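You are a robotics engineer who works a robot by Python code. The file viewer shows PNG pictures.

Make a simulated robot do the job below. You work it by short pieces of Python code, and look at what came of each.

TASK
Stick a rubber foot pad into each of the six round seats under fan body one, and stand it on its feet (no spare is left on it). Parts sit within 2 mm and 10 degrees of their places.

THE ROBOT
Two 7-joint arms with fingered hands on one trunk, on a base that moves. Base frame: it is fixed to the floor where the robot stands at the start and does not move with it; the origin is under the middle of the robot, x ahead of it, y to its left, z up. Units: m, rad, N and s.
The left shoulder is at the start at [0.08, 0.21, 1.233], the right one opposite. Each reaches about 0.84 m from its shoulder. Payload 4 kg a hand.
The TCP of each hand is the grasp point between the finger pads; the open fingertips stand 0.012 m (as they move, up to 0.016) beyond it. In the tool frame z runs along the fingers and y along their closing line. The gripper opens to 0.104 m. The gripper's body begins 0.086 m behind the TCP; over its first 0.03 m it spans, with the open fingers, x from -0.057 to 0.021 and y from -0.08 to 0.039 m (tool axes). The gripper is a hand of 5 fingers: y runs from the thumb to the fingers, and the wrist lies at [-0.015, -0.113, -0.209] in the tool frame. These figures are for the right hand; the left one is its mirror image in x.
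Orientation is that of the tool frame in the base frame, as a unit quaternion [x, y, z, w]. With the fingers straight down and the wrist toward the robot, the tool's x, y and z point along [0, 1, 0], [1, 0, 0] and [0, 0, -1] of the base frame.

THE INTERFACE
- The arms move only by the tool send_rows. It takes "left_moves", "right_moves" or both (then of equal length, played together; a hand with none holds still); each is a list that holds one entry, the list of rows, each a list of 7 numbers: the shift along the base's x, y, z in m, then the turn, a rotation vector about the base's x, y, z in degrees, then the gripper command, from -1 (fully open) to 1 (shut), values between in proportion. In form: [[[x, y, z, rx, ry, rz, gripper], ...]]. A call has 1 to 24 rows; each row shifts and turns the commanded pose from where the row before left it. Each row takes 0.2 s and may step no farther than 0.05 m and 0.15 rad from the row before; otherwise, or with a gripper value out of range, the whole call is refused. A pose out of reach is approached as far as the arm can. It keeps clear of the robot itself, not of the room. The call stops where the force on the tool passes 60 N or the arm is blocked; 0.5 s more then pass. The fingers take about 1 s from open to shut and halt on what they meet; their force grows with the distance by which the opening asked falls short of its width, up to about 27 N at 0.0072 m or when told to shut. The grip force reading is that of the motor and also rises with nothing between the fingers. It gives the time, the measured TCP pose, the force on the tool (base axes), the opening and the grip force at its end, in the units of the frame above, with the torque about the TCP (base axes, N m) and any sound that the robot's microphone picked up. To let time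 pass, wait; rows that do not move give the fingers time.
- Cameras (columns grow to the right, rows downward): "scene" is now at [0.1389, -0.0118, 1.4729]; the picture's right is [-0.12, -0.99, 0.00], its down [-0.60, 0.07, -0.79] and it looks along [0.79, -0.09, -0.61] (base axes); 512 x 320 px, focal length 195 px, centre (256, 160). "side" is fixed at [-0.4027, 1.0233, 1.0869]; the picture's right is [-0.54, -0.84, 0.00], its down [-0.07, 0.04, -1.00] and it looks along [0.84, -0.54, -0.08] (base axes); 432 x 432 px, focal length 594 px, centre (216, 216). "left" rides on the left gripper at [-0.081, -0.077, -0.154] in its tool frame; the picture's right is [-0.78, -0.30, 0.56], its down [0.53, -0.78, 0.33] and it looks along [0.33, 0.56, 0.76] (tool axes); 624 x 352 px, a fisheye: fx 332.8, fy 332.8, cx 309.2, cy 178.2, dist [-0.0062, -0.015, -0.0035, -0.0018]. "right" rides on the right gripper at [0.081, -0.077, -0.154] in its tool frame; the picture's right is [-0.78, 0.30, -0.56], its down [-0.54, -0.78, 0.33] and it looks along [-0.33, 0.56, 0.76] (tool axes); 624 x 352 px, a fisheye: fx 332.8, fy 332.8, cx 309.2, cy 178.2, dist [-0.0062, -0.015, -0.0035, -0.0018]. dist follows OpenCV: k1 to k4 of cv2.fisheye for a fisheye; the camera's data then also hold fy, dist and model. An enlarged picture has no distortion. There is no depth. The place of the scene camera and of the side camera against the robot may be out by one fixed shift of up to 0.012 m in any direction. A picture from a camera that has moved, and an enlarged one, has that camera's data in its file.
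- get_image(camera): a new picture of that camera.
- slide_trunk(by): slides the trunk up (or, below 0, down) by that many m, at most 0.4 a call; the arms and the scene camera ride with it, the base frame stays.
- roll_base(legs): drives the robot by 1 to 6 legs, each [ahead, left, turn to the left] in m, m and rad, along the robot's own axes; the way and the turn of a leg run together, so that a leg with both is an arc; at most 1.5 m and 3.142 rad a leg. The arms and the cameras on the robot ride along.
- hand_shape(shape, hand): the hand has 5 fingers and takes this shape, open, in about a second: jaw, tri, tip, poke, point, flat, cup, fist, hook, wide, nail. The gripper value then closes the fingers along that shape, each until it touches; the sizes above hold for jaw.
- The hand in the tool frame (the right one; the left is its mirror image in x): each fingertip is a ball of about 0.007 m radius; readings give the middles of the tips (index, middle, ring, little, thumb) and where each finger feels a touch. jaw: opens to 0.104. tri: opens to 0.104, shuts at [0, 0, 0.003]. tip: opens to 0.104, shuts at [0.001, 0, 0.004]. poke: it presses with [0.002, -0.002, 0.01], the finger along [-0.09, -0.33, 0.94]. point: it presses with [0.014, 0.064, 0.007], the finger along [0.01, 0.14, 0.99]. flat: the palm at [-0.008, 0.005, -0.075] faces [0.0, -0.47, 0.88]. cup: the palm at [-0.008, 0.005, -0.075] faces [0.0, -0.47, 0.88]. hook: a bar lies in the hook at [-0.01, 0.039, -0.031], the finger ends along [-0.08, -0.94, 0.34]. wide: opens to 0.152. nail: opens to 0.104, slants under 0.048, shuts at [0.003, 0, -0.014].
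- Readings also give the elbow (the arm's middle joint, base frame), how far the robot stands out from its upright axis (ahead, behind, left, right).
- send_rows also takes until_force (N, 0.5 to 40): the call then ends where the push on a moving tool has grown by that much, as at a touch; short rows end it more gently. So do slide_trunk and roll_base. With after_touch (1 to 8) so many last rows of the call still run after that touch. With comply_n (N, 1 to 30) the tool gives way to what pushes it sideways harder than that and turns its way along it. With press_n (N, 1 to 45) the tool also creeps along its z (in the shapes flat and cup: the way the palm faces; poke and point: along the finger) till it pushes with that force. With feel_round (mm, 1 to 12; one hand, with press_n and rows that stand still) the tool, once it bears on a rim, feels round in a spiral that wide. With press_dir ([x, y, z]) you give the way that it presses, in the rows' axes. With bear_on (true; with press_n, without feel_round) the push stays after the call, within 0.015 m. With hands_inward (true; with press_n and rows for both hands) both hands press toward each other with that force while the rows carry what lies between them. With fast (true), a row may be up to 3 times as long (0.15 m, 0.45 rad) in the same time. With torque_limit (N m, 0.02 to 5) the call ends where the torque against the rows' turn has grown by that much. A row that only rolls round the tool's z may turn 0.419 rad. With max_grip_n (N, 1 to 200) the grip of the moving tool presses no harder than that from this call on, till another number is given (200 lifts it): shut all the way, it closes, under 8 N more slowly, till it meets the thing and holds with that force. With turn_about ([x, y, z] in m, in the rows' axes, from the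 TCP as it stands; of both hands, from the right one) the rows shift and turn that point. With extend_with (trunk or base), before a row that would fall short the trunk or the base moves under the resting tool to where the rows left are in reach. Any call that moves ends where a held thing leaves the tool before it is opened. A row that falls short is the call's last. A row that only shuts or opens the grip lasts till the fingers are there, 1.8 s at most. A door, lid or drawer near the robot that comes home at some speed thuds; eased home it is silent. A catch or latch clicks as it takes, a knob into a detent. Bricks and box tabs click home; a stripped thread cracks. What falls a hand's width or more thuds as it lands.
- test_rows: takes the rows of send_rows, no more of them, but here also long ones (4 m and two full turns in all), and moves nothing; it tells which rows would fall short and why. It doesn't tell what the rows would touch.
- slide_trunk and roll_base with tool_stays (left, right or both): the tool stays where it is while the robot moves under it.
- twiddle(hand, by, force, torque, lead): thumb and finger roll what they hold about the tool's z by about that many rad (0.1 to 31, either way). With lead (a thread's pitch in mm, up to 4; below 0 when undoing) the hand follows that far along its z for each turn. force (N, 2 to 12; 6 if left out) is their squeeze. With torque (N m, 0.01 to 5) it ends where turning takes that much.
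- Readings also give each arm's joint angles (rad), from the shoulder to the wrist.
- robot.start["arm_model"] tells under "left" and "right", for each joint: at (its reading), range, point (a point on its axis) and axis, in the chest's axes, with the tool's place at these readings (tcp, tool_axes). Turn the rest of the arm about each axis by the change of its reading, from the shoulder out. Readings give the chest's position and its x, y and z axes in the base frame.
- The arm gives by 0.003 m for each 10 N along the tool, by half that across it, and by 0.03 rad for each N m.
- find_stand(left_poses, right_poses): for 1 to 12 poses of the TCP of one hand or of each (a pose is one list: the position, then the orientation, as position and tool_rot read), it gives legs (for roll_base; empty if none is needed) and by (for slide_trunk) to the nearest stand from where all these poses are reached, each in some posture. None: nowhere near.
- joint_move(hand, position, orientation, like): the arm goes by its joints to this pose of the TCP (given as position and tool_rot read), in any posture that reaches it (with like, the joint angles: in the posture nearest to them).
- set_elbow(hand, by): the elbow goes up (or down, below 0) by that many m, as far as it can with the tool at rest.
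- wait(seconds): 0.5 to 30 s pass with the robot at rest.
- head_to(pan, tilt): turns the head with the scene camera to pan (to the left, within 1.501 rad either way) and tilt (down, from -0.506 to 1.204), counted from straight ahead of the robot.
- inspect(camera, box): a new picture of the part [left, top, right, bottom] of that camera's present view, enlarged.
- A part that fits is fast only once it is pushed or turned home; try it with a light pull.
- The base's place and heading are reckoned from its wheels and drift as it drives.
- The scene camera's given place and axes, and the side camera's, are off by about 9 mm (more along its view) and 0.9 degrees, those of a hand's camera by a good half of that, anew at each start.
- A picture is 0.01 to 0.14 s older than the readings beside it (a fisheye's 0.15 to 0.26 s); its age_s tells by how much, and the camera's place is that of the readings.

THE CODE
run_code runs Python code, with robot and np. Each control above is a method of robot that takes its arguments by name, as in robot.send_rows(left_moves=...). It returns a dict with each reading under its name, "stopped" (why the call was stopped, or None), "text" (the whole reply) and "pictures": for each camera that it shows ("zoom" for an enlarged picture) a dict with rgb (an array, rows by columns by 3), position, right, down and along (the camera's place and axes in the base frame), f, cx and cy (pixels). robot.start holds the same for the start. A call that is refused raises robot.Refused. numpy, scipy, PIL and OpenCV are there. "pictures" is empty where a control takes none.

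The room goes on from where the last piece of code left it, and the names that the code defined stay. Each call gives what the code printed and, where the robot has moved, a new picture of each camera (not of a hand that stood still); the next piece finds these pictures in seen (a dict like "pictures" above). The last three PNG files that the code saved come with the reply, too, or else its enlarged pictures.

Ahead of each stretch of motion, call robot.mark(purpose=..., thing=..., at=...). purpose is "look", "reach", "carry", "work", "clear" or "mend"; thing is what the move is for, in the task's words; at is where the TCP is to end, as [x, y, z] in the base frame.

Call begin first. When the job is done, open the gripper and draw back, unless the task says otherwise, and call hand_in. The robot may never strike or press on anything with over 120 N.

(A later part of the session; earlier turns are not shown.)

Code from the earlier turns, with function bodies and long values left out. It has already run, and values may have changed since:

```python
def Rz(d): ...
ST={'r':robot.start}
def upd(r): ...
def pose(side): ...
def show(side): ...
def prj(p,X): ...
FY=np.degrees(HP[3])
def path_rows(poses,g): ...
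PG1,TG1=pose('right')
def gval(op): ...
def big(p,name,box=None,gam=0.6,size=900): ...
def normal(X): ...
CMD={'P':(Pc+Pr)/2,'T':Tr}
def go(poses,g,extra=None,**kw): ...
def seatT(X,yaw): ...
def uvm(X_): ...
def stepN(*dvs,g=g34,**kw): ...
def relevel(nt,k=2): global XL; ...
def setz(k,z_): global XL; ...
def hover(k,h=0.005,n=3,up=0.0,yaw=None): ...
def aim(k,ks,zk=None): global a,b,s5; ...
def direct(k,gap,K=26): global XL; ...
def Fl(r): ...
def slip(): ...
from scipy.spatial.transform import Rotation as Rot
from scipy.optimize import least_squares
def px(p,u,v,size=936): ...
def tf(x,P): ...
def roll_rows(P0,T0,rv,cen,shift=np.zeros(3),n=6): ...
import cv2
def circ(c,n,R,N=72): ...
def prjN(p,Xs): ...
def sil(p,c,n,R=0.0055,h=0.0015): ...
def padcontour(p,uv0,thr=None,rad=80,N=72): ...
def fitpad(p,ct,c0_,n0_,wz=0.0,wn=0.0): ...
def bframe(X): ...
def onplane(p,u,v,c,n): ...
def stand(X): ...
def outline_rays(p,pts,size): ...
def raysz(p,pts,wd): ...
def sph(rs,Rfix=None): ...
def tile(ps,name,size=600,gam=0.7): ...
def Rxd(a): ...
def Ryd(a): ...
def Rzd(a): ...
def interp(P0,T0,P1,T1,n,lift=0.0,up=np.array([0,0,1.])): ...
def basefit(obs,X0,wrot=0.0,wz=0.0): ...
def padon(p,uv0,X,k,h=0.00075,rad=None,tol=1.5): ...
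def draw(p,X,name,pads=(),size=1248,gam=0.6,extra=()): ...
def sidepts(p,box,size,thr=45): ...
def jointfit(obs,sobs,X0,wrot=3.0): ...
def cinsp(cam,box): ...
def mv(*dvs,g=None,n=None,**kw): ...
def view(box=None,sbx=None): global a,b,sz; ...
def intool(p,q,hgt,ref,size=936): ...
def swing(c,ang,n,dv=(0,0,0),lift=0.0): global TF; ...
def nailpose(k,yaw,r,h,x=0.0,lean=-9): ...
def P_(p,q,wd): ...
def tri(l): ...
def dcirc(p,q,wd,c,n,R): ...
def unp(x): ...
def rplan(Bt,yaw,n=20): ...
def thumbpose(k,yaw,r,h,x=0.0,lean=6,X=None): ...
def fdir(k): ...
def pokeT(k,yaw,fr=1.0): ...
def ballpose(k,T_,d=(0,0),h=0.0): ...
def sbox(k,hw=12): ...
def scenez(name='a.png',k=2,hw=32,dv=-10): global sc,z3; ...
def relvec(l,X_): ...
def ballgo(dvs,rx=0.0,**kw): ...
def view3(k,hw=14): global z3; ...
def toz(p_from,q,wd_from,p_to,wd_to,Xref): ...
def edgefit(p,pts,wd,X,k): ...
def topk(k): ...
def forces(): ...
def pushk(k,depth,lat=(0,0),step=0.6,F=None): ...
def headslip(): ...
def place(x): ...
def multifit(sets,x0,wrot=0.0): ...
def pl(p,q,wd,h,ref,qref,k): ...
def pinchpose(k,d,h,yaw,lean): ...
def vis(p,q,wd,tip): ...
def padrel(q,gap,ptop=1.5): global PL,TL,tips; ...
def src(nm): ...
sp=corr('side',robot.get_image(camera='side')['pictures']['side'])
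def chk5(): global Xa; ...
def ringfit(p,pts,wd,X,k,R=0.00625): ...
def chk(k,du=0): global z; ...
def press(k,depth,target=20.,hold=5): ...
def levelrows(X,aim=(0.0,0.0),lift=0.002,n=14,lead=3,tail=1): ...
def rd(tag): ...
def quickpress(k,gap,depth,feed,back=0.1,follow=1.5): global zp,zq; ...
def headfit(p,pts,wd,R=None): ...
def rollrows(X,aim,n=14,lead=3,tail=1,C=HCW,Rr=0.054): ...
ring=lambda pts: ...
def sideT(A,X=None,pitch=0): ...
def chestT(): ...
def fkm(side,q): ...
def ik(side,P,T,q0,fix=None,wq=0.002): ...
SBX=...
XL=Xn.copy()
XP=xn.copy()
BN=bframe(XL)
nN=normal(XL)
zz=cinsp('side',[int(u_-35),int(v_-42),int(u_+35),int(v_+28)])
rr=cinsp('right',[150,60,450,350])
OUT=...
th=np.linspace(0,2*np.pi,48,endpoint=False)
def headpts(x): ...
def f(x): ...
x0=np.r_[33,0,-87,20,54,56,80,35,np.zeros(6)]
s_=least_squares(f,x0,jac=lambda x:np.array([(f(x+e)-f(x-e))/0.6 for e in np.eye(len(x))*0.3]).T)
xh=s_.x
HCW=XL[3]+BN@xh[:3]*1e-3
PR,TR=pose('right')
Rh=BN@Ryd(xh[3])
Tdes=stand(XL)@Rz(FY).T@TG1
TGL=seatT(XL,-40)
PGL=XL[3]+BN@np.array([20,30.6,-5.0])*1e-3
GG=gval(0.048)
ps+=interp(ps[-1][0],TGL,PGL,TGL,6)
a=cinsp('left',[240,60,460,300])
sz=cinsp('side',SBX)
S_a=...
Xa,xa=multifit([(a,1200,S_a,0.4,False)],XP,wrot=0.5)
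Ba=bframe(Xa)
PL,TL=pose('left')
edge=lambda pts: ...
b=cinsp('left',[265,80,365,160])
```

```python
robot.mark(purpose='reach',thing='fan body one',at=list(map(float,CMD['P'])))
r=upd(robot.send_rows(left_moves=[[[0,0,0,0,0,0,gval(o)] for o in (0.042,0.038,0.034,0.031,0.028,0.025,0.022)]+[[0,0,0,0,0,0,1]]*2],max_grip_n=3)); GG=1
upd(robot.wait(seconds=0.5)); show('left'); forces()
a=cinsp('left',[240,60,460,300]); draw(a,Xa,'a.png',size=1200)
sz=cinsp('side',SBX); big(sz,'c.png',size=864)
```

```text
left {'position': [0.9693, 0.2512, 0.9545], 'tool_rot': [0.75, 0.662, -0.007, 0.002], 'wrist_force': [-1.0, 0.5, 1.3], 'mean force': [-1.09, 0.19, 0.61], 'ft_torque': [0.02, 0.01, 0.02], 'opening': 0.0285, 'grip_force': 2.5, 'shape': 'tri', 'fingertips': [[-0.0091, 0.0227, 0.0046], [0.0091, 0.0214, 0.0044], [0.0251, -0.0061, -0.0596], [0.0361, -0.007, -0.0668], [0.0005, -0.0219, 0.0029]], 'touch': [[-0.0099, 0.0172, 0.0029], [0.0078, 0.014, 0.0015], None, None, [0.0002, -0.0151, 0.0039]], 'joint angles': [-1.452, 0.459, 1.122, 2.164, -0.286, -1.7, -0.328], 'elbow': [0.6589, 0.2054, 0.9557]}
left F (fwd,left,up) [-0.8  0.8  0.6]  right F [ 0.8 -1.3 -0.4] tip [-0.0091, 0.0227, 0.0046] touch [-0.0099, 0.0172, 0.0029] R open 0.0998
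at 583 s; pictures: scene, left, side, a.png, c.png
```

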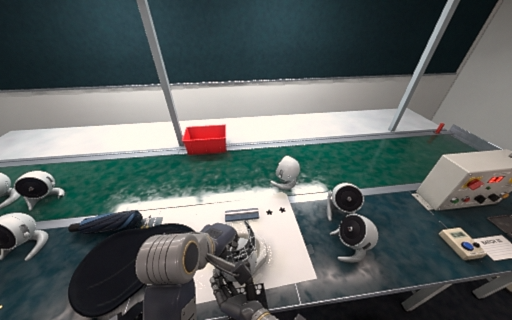

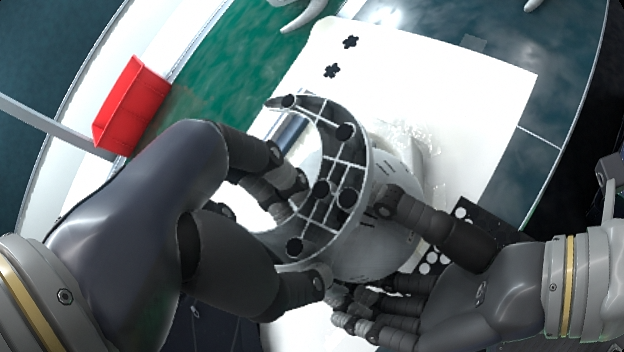

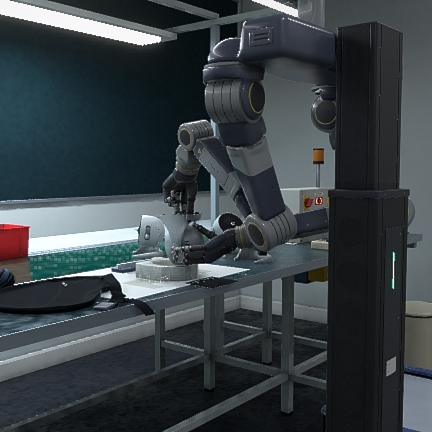

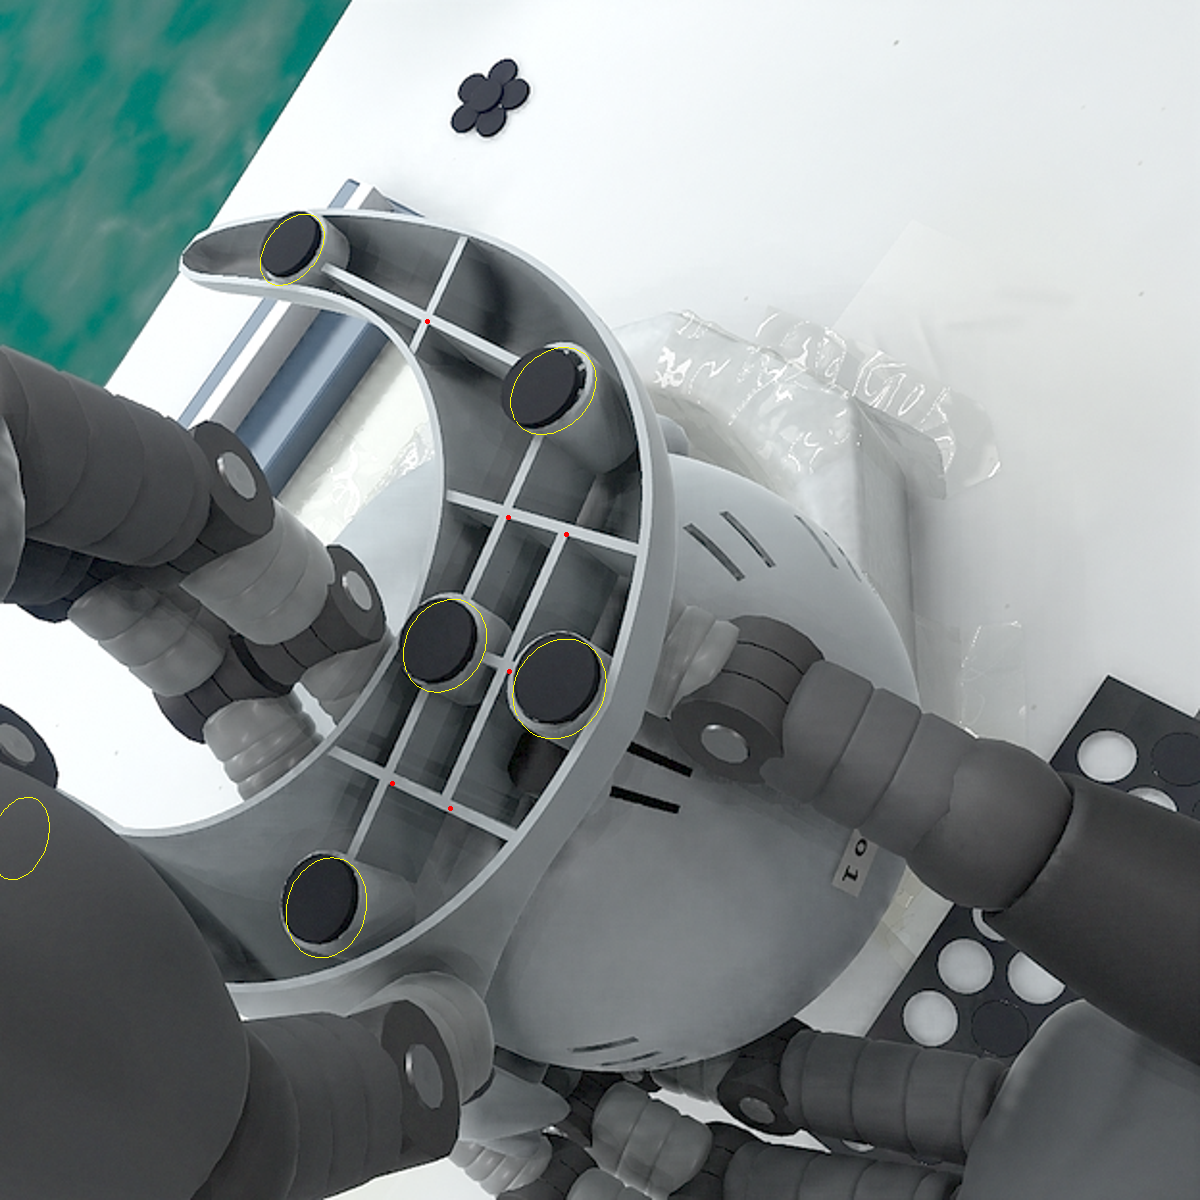

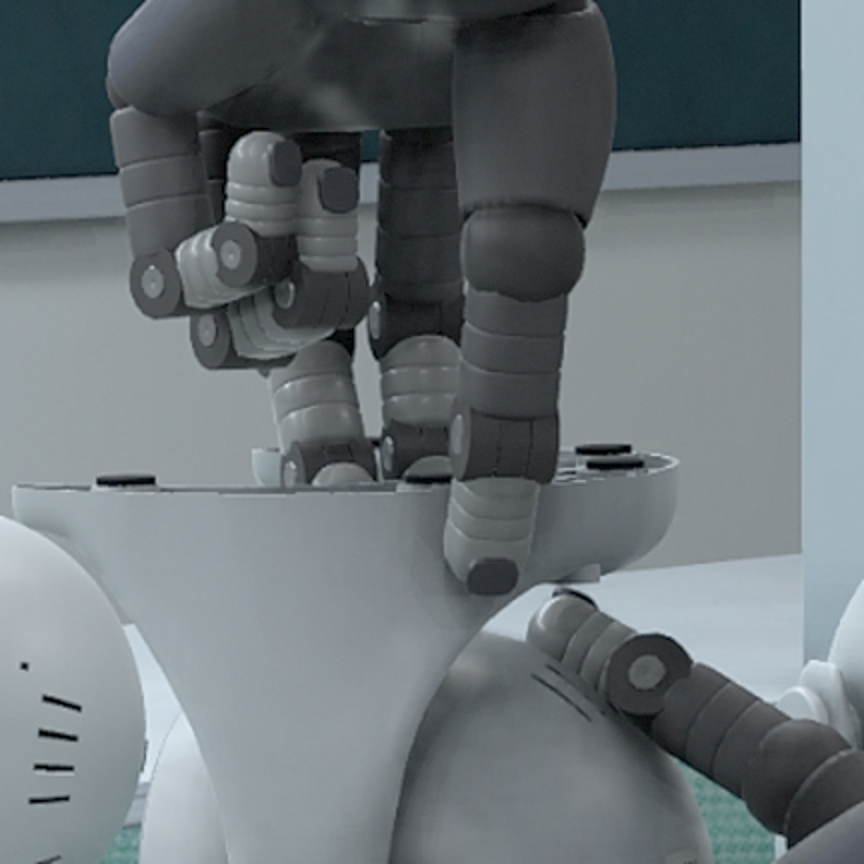

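```python
for f_ in (7,13,20,200):
    r=upd(robot.send_rows(left_moves=[[[0,0,0,0,0,0,1]]*2],max_grip_n=f_))
    print(f_,r['left_grip_force'],r['left_opening'],np.round(np.array(r['left_mean force'])@BN,1),np.round(np.array(r['right_mean force'])@BN,1),r['left_touch'])
show('left'); show('right')
a=cinsp('left',[240,60,460,300]); draw(a,Xa,'a.png',size=1200)
sz=cinsp('side',SBX); big(sz,'c.png',size=864)
```

```text
7 7.1 0.0271 [-1.   1.2  0.4] [ 1.  -1.5 -0.3] [[-0.0105, 0.0183, 0.0032], [0.0081, 0.0147, 0.002], None, None, [0.0009, -0.0148, 0.0041]]
13 12.7 0.026 [-0.9  1.6  0.4] [ 1.  -1.4 -0.9] [[-0.0092, 0.0186, 0.0027], [0.0078, 0.0148, 0.0016], None, None, [-0.0003, -0.0148, 0.0038]]
20 20.0 0.0255 [-1.2  1.5 -0.1] [ 1.1 -1.1 -0.6] [[-0.0088, 0.0178, 0.0031], [0.0086, 0.0153, 0.0024], None, None, [-0.0003, -0.0147, 0.0041]]
200 26.9 0.0238 [-1.6  1.6  0.5] [ 1.4 -1.8 -0.8] [[-0.0087, 0.0184, 0.003], [0.009, 0.0152, 0.0024], None, None, [0.0003, -0.0149, 0.0033]]
left {'position': [0.9691, 0.2513, 0.9543], 'tool_rot': [0.75, 0.662, -0.008, 0.001], 'wrist_force': [-1.7, 0.4, 0.0], 'mean force': [-2.22, 0.47, 0.51], 'ft_torque': [0.02, 0.11, 0.01], 'opening': 0.0238, 'grip_force': 26.9, 'shape': 'tri', 'fingertips': [[-0.0079, 0.0217, 0.0044], [0.0092, 0.0188, 0.0043], [0.0249, -0.0052, -0.0653], [0.0371, -0.0048, -0.0698], [-0.0011, -0.0191, 0.0032]], 'touch': [[-0.0087, 0.0184, 0.003], [0.009, 0.0152, 0.0024], None, None, [0.0003, -0.0149, 0.0033]], 'joint angles': [-1.45, 0.461, 1.121, 2.164, -0.288, -1.703, -0.328], 'elbow': [0.6604, 0.1998, 0.9558]}
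right {'position': [0.9825, 0.239, 0.8955], 'tool_rot': [-0.387, 0.435, -0.162, 0.797], 'wrist_force': [1.0, -0.8, -0.9], 'mean force': [2.13, -0.74, -0.84], 'ft_torque': [0.08, 0.05, -0.04], 'opening': 0.0998, 'grip_force': 27.0, 'shape': 'wide', 'fingertips': [[0.0062, 0.0652, 0.0003], [-0.0101, 0.0553, 0.0039], [-0.031, 0.0502, 0.0008], [-0.0437, 0.052, -0.0166], [0.0034, -0.0443, 0.0046]], 'touch': [[0.0081, 0.0598, -0.0005], [-0.0093, 0.0553, 0.0042], [-0.0262, 0.0467, 0.0008], None, [0.0034, -0.0398, 0.0026]], 'joint angles': [-0.03, -0.506, -0.475, 1.791, 1.689, -0.094, 1.82], 'elbow': [0.6035, -0.1361, 0.9743]}
at 586 s; pictures: scene, left, side, a.png, c.png
```

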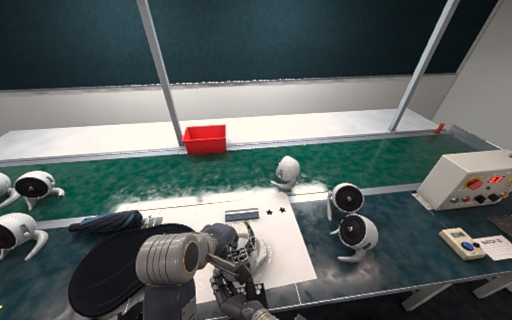

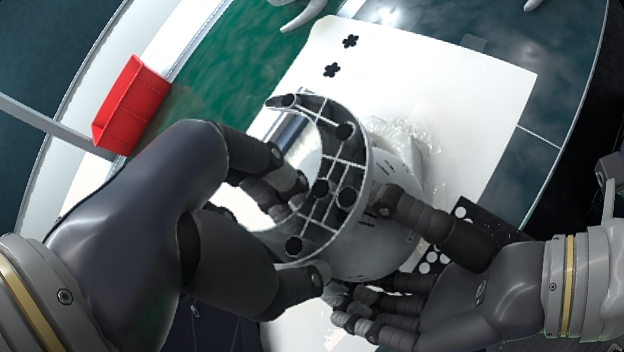

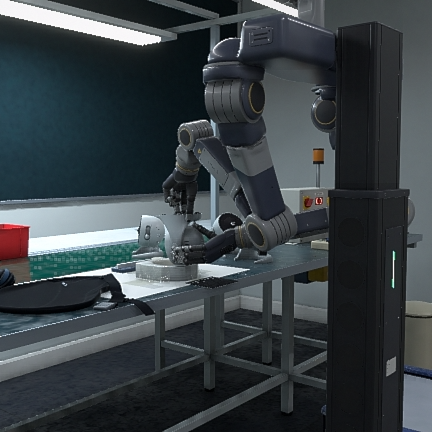

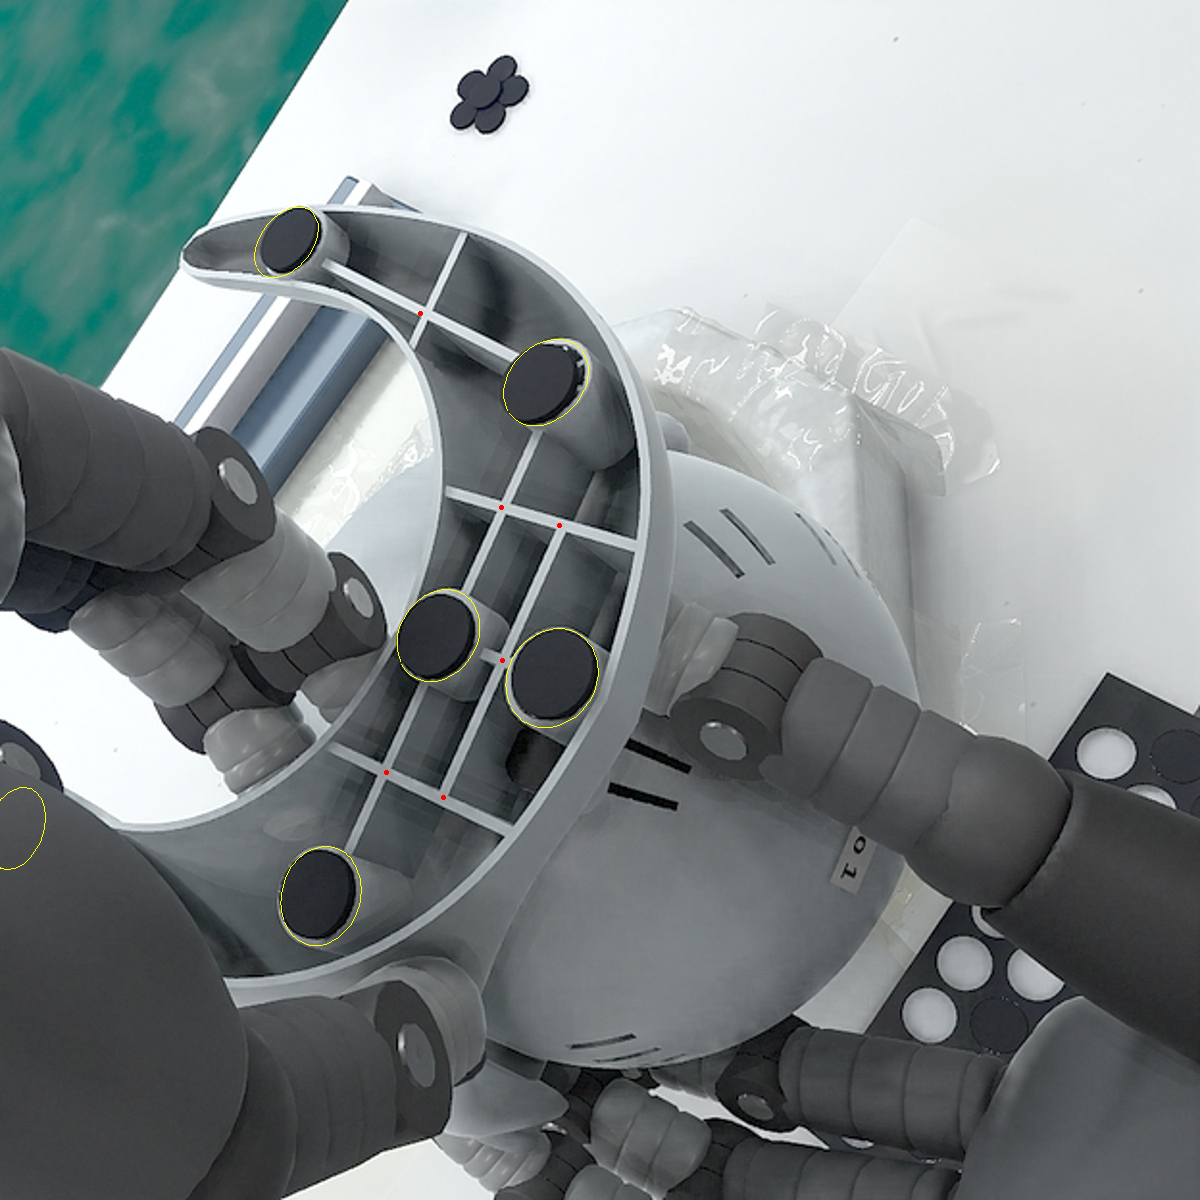

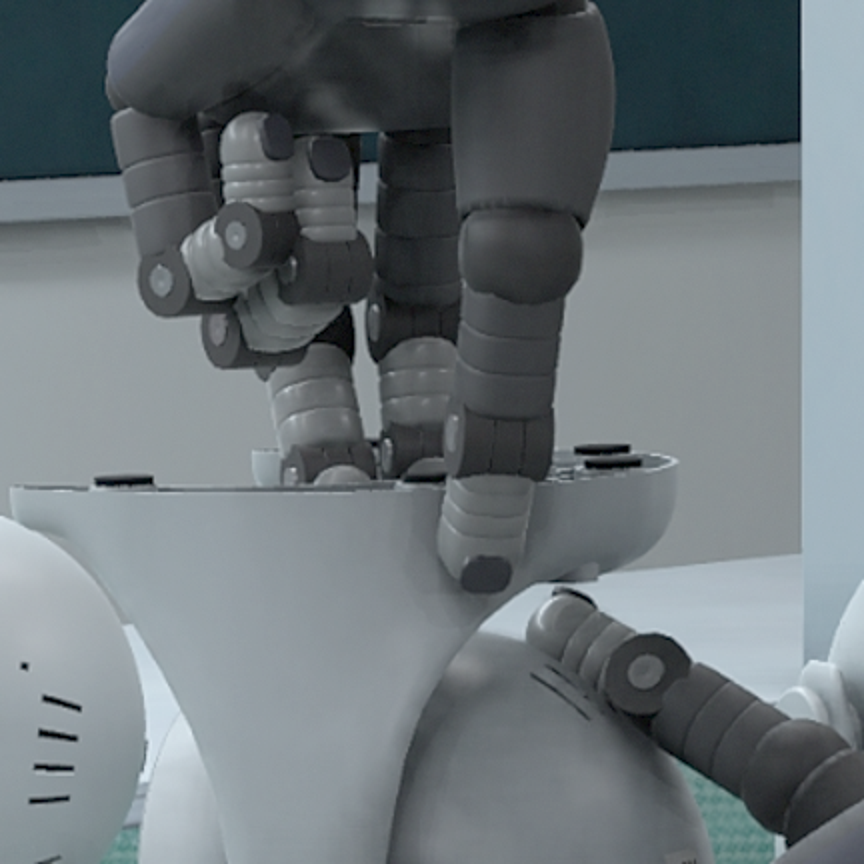

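```python
robot.mark(purpose='clear',thing='fan body one',at=list(map(float,pose('right')[0])))
for f_ in (16,8,4,1.5):
    r=upd(robot.send_rows(right_moves=[[[0,0,0,0,0,0,1]]*2],max_grip_n=f_))
    print(f_,r['left_grip_force'],r['right_grip_force'],r['right_opening'],np.round(np.array(r['left_mean force'])@BN,1),np.round(np.array(r['right_mean force'])@BN,1))
show('left'); show('right')
a=cinsp('left',[240,60,460,300]); draw(a,Xa,'a.png',size=1200)
u_,v_=prj(sp,XL[2]+BN@np.array([13,0,-88])*1e-3); ZBX=[int(u_-35),int(v_-42),int(u_+35),int(v_+28)]
zz=cinsp('side',ZBX); big(zz,'c.png',size=1000,gam=0.7)
```

```text
16 27.2 16.2 0.0989 [-1.3  1.5 -0.1] [ 1.2 -1.3 -1.5]
8 27.1 8.3 0.0999 [-1.3 -1.9  0.5] [ 1.4  1.5 -2.5]
4 27.1 4.4 0.0973 [-1.2 -2.   0.8] [ 1.8  1.9 -2.9]
1.5 27.5 1.9 0.0993 [-1.6 -0.6  1.6] [ 1.8  0.8 -4.4]
left {'position': [0.9698, 0.2497, 0.9555], 'tool_rot': [0.749, 0.663, -0.008, 0.0], 'wrist_force': [-0.8, -1.8, 1.9], 'mean force': [-1.02, -1.32, 1.61], 'ft_torque': [-0.01, 0.14, 0.05], 'opening': 0.0239, 'grip_force': 27.5, 'shape': 'tri', 'fingertips': [[-0.0079, 0.0217, 0.0044], [0.0086, 0.0204, 0.0042], [0.0249, -0.0052, -0.0653], [0.0371, -0.0048, -0.0698], [0.0006, -0.0194, 0.0025]], 'touch': [[-0.0081, 0.0182, 0.0025], [0.0088, 0.0156, 0.0023], None, None, [0.0008, -0.0143, 0.0038]], 'joint angles': [-1.449, 0.464, 1.119, 2.162, -0.291, -1.705, -0.328], 'elbow': [0.6584, 0.2017, 0.9551]}
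right {'position': [0.9813, 0.2389, 0.8955], 'tool_rot': [-0.389, 0.434, -0.164, 0.796], 'wrist_force': [1.8, 1.2, -5.6], 'mean force': [1.07, 1.68, -4.44], 'ft_torque': [-0.13, -0.01, -0.07], 'opening': 0.0993, 'grip_force': 1.9, 'shape': 'wide', 'fingertips': [[0.0066, 0.0634, -0.0001], [-0.0098, 0.055, 0.0047], [-0.0273, 0.0528, -0.0002], [-0.0428, 0.0518, -0.0173], [0.0011, -0.0514, 0.004]], 'touch': [[0.0086, 0.0574, -0.0011], [-0.0114, 0.0542, 0.0028], None, None, [-0.0049, -0.0571, 0.0053]], 'joint angles': [-0.028, -0.506, -0.476, 1.789, 1.688, -0.091, 1.819], 'elbow': [0.6035, -0.1361, 0.9743]}
at 589 s; pictures: scene, side, a.png, c.png
```

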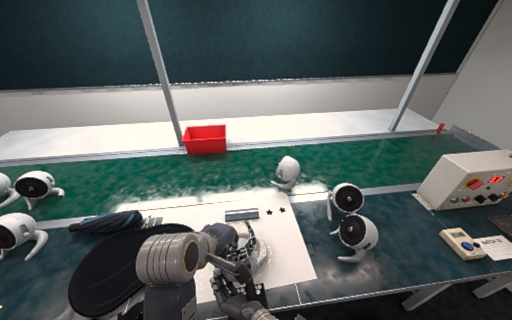

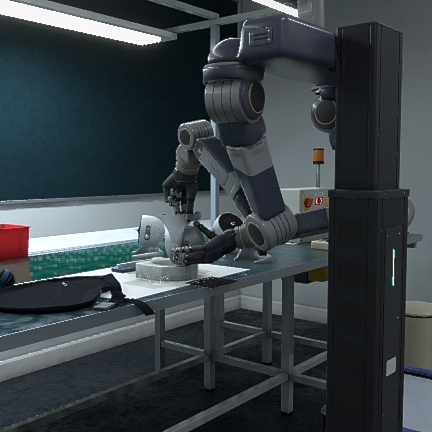

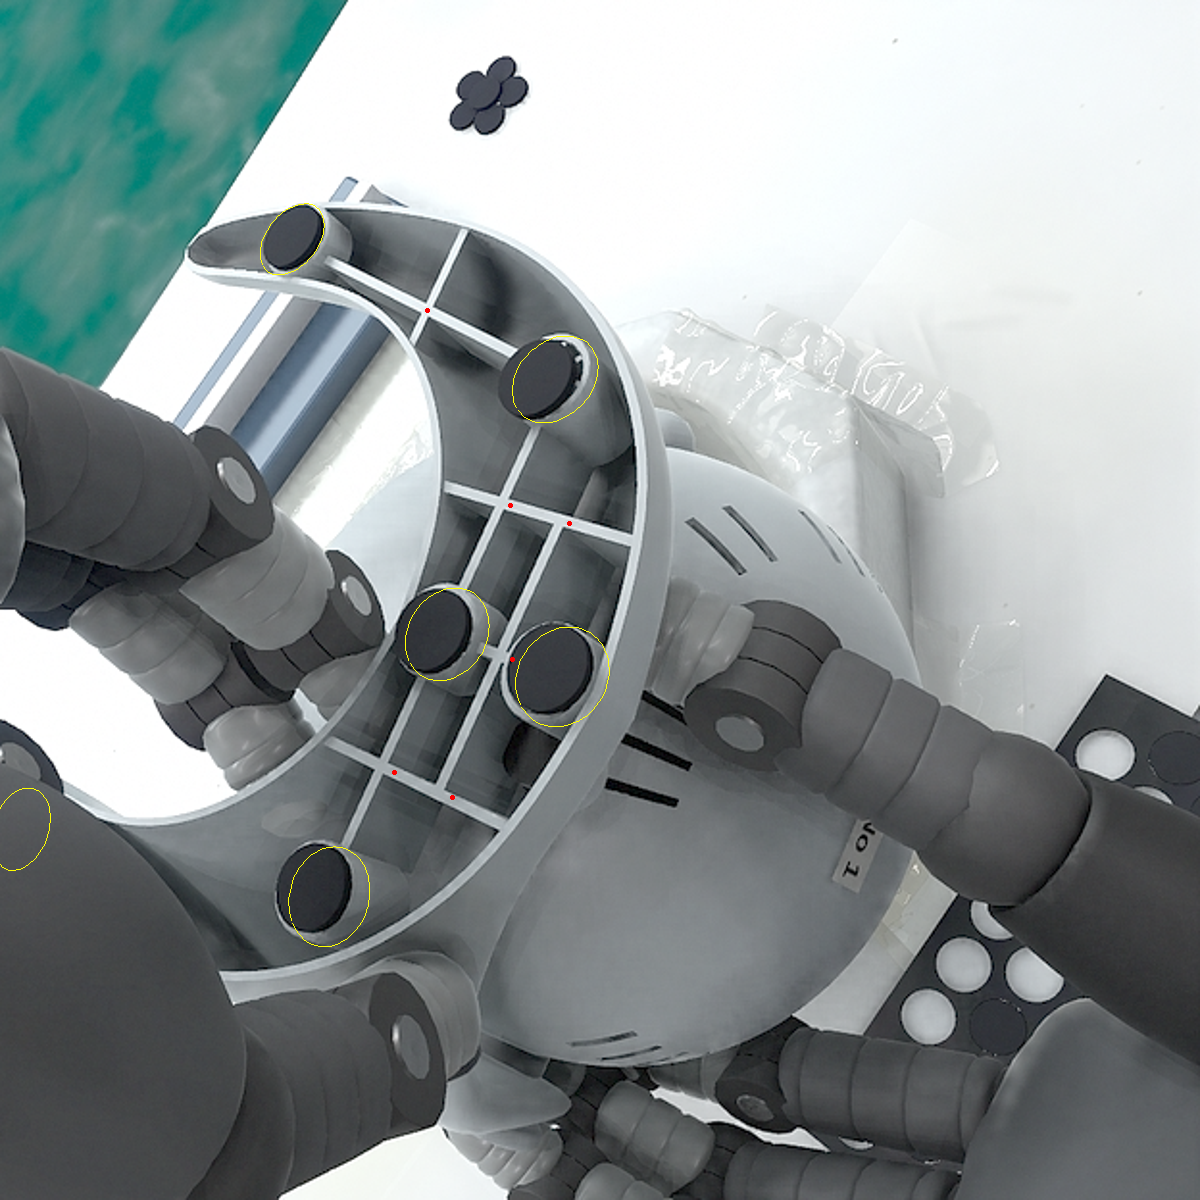

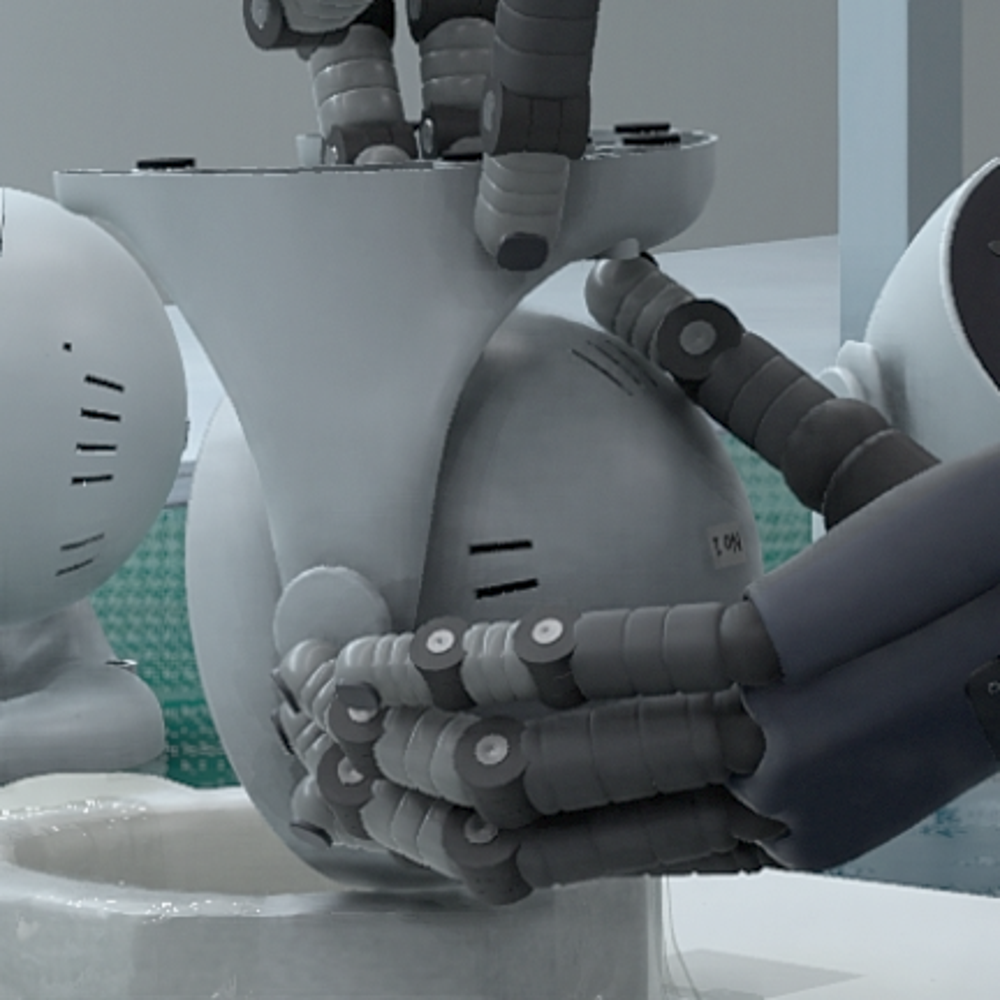

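```python
PR,TR=pose('right'); RC={'P':PR.copy(),'T':TR.copy()}
def rgo(poses,g,**kw):
    rows=path_rows([(RC['P'],RC['T'])]+list(poses),g); assert len(rows)<=24
    r=upd(robot.send_rows(right_moves=[rows],**kw))
    if r['stopped']: RC['P'],RC['T']=pose('right')
    else: RC['P'],RC['T']=np.array(poses[-1][0]),poses[-1][1]
    return r
def both():
    r=ST['r']; print('L',np.round(np.array(r.get('left_mean force',r['left_wrist_force']))@BN,1),r['left_grip_force'],r['left_opening'],'R',np.round(np.array(r.get('right_mean force',r['right_wrist_force']))@BN,1),r['right_grip_force'],r['right_opening'],'\n R tips',r['right_fingertips'],'\n touch',r.get('right_touch'))
ps=interp(PR,TR,PR+TR@np.array([0,0.0085,-0.001]),TR,10); ps+=[ps[-1]]*2
rgo(ps,1); both()
zz=cinsp('side',ZBX); big(zz,'c.png',size=1000,gam=0.7)
a=cinsp('left',[240,60,460,300]); draw(a,Xa,'a.png',size=1200)
```

```text
L [-1.2  1.1  0.3] 27.4 0.0238 R [ 0.8 -1.  -0.2] 1.1 0.0968 
 R tips [[0.0059, 0.0603, 0.0018], [-0.0099, 0.0527, 0.004], [-0.0281, 0.0518, -0.0002], [-0.043, 0.0508, -0.0165], [0.0004, -0.0547, 0.0037]] 
 touch [None, [-0.0143, 0.0491, 0.0041], None, None, [0.0022, -0.0477, 0.0039]]
at 592 s; pictures: scene, right, side, c.png, a.png
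```

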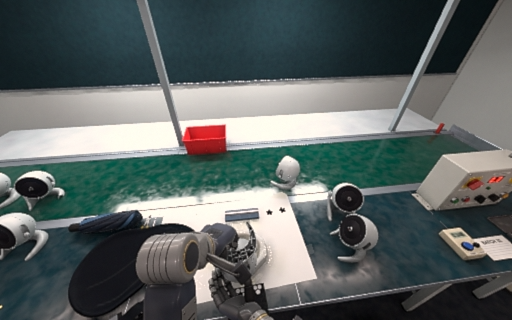

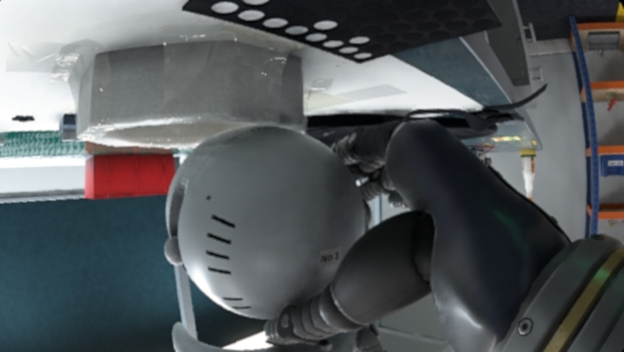

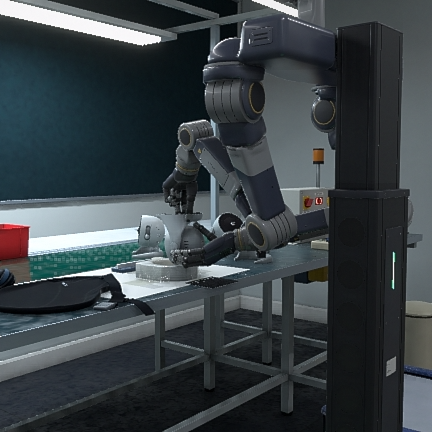

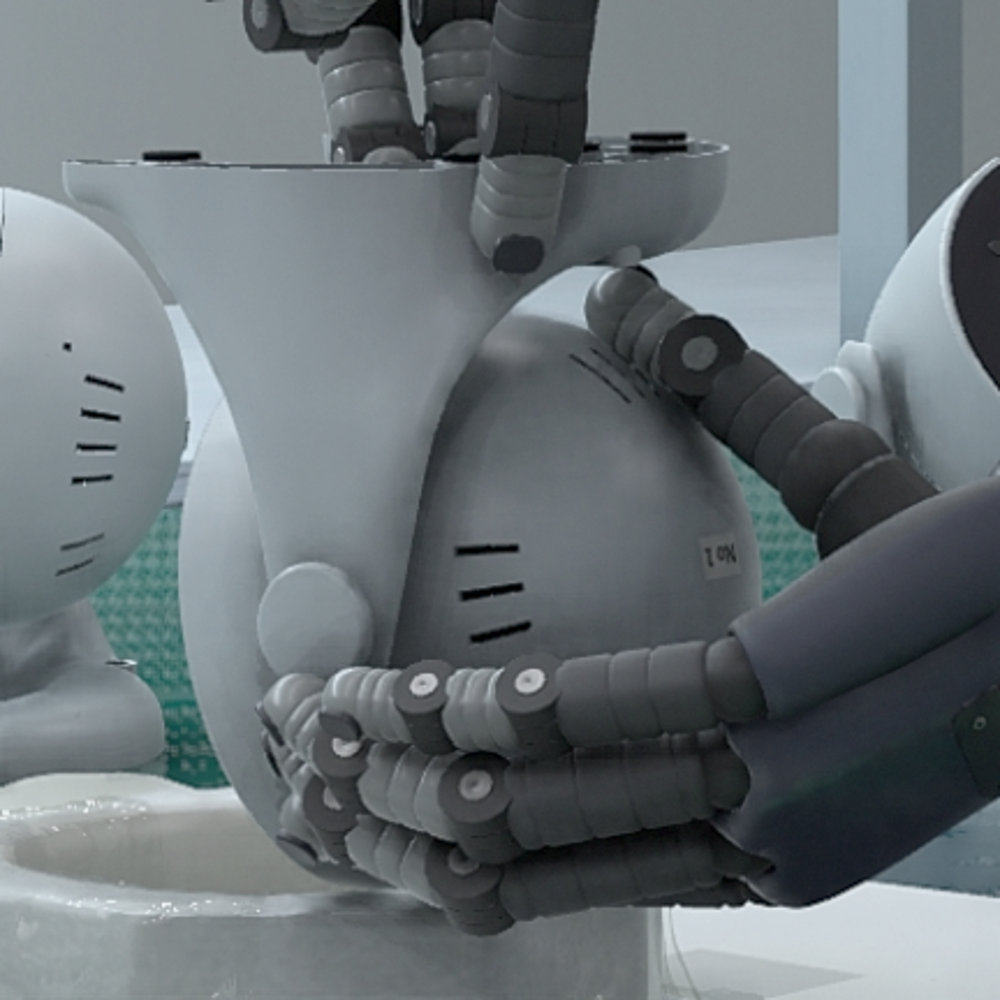

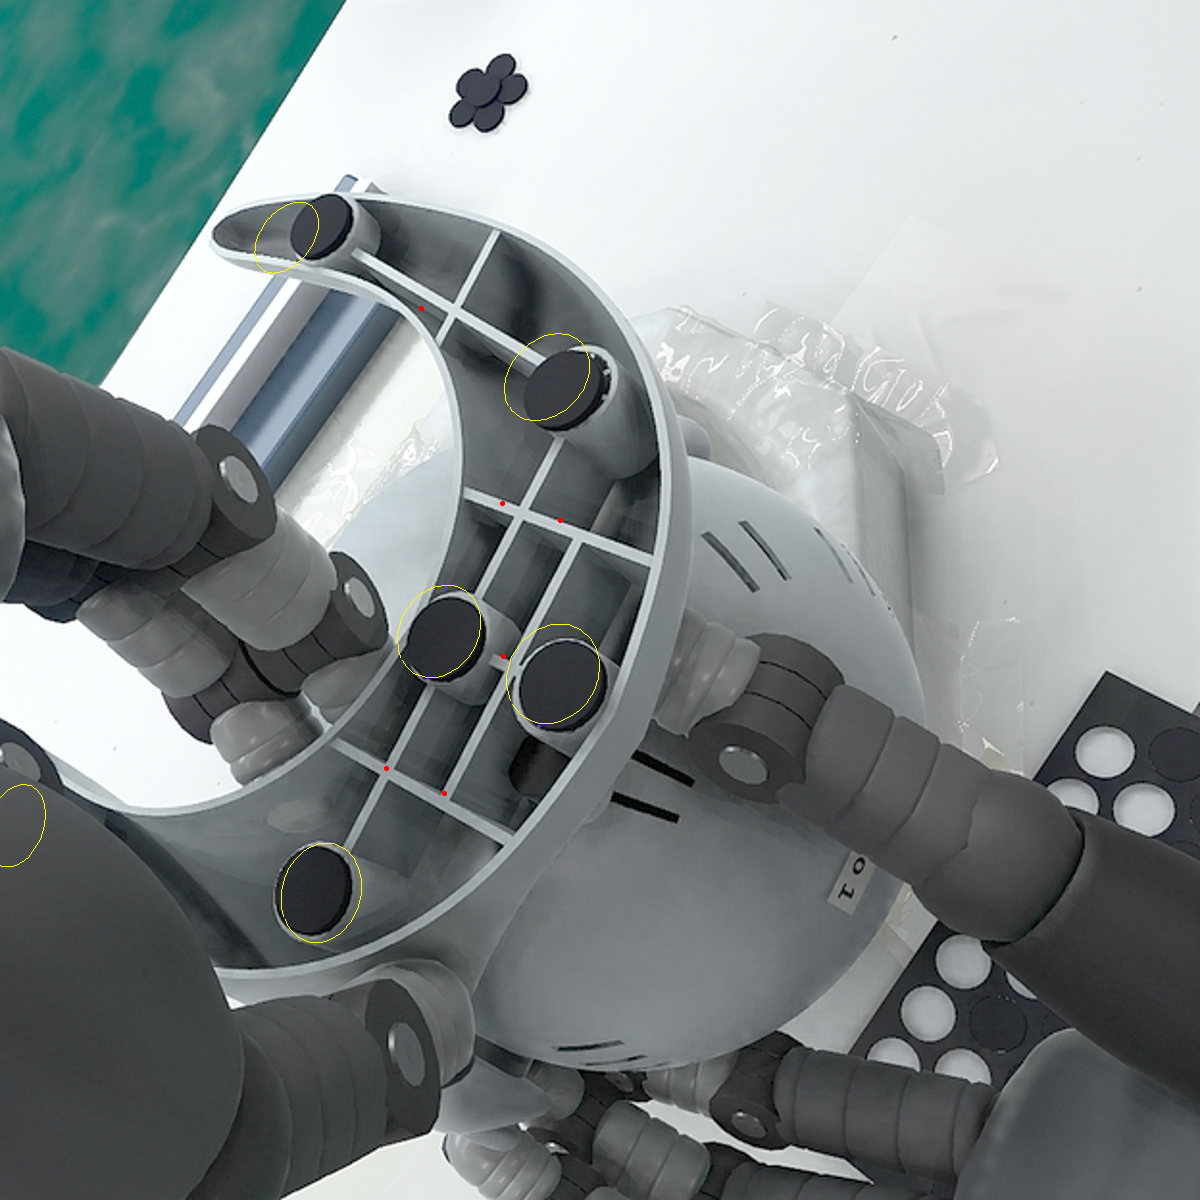

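```python
PR,TR=RC['P'].copy(),RC['T'].copy()
dirw=-TR[:,2]+np.array([0,0,0.05]); dirw/=np.linalg.norm(dirw)
ds=[0.5,1.5,3,5,7.5,10.5,14,18,23,29,36,44,52,59,64,66]
ops=[None]*3+[0.1005]*2+[0.104]*2+[0.109]*2+[0.114]*7
ps=[(PR+dirw*d*1e-3,TR) for d in ds]; gs=[1 if o is None else 1-o/0.076 for o in ops]
robot.mark(purpose='clear',thing='fan body one',at=list(map(float,ps[-1][0])))
t=robot.test_rows(right_moves=[path_rows([(PR,TR)]+ps,gs)])['text']; print(t[:300])
if t.startswith('every row'):
    rgo(ps,gs,until_force=4); upd(robot.wait(seconds=0.5)); both()
    zz=cinsp('side',ZBX); big(zz,'c.png',size=1000,gam=0.7)
    a=cinsp('left',[240,60,460,300]); big(a,'a.png',size=1200)
    b=cinsp('left',[270,75,370,155]); big(b,'b.png',size=1000,gam=0.55)
```

```text
every row is in reach
right fingertips at the last pose, as now bent (base frame): [[0.925, 0.249, 0.822], [0.918, 0.255, 0.837], [0.905, 0.262, 0.846], [0.882, 0.263, 0.851], [0.931, 0.179, 0.913]]
L [ 0.  -0.2  0.1] 27.2 0.0238 R [-0.2  0.3  0.1] 0.1 0.1123 
 R tips [[0.0059, 0.0603, 0.0018], [-0.0111, 0.0647, 0.001], [-0.0271, 0.0647, -0.0033], [-0.0428, 0.0623, -0.022], [0.0014, -0.064, -0.0006]] 
 touch None
at 596 s; pictures: scene, right, side, c.png, a.png, b.png
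```

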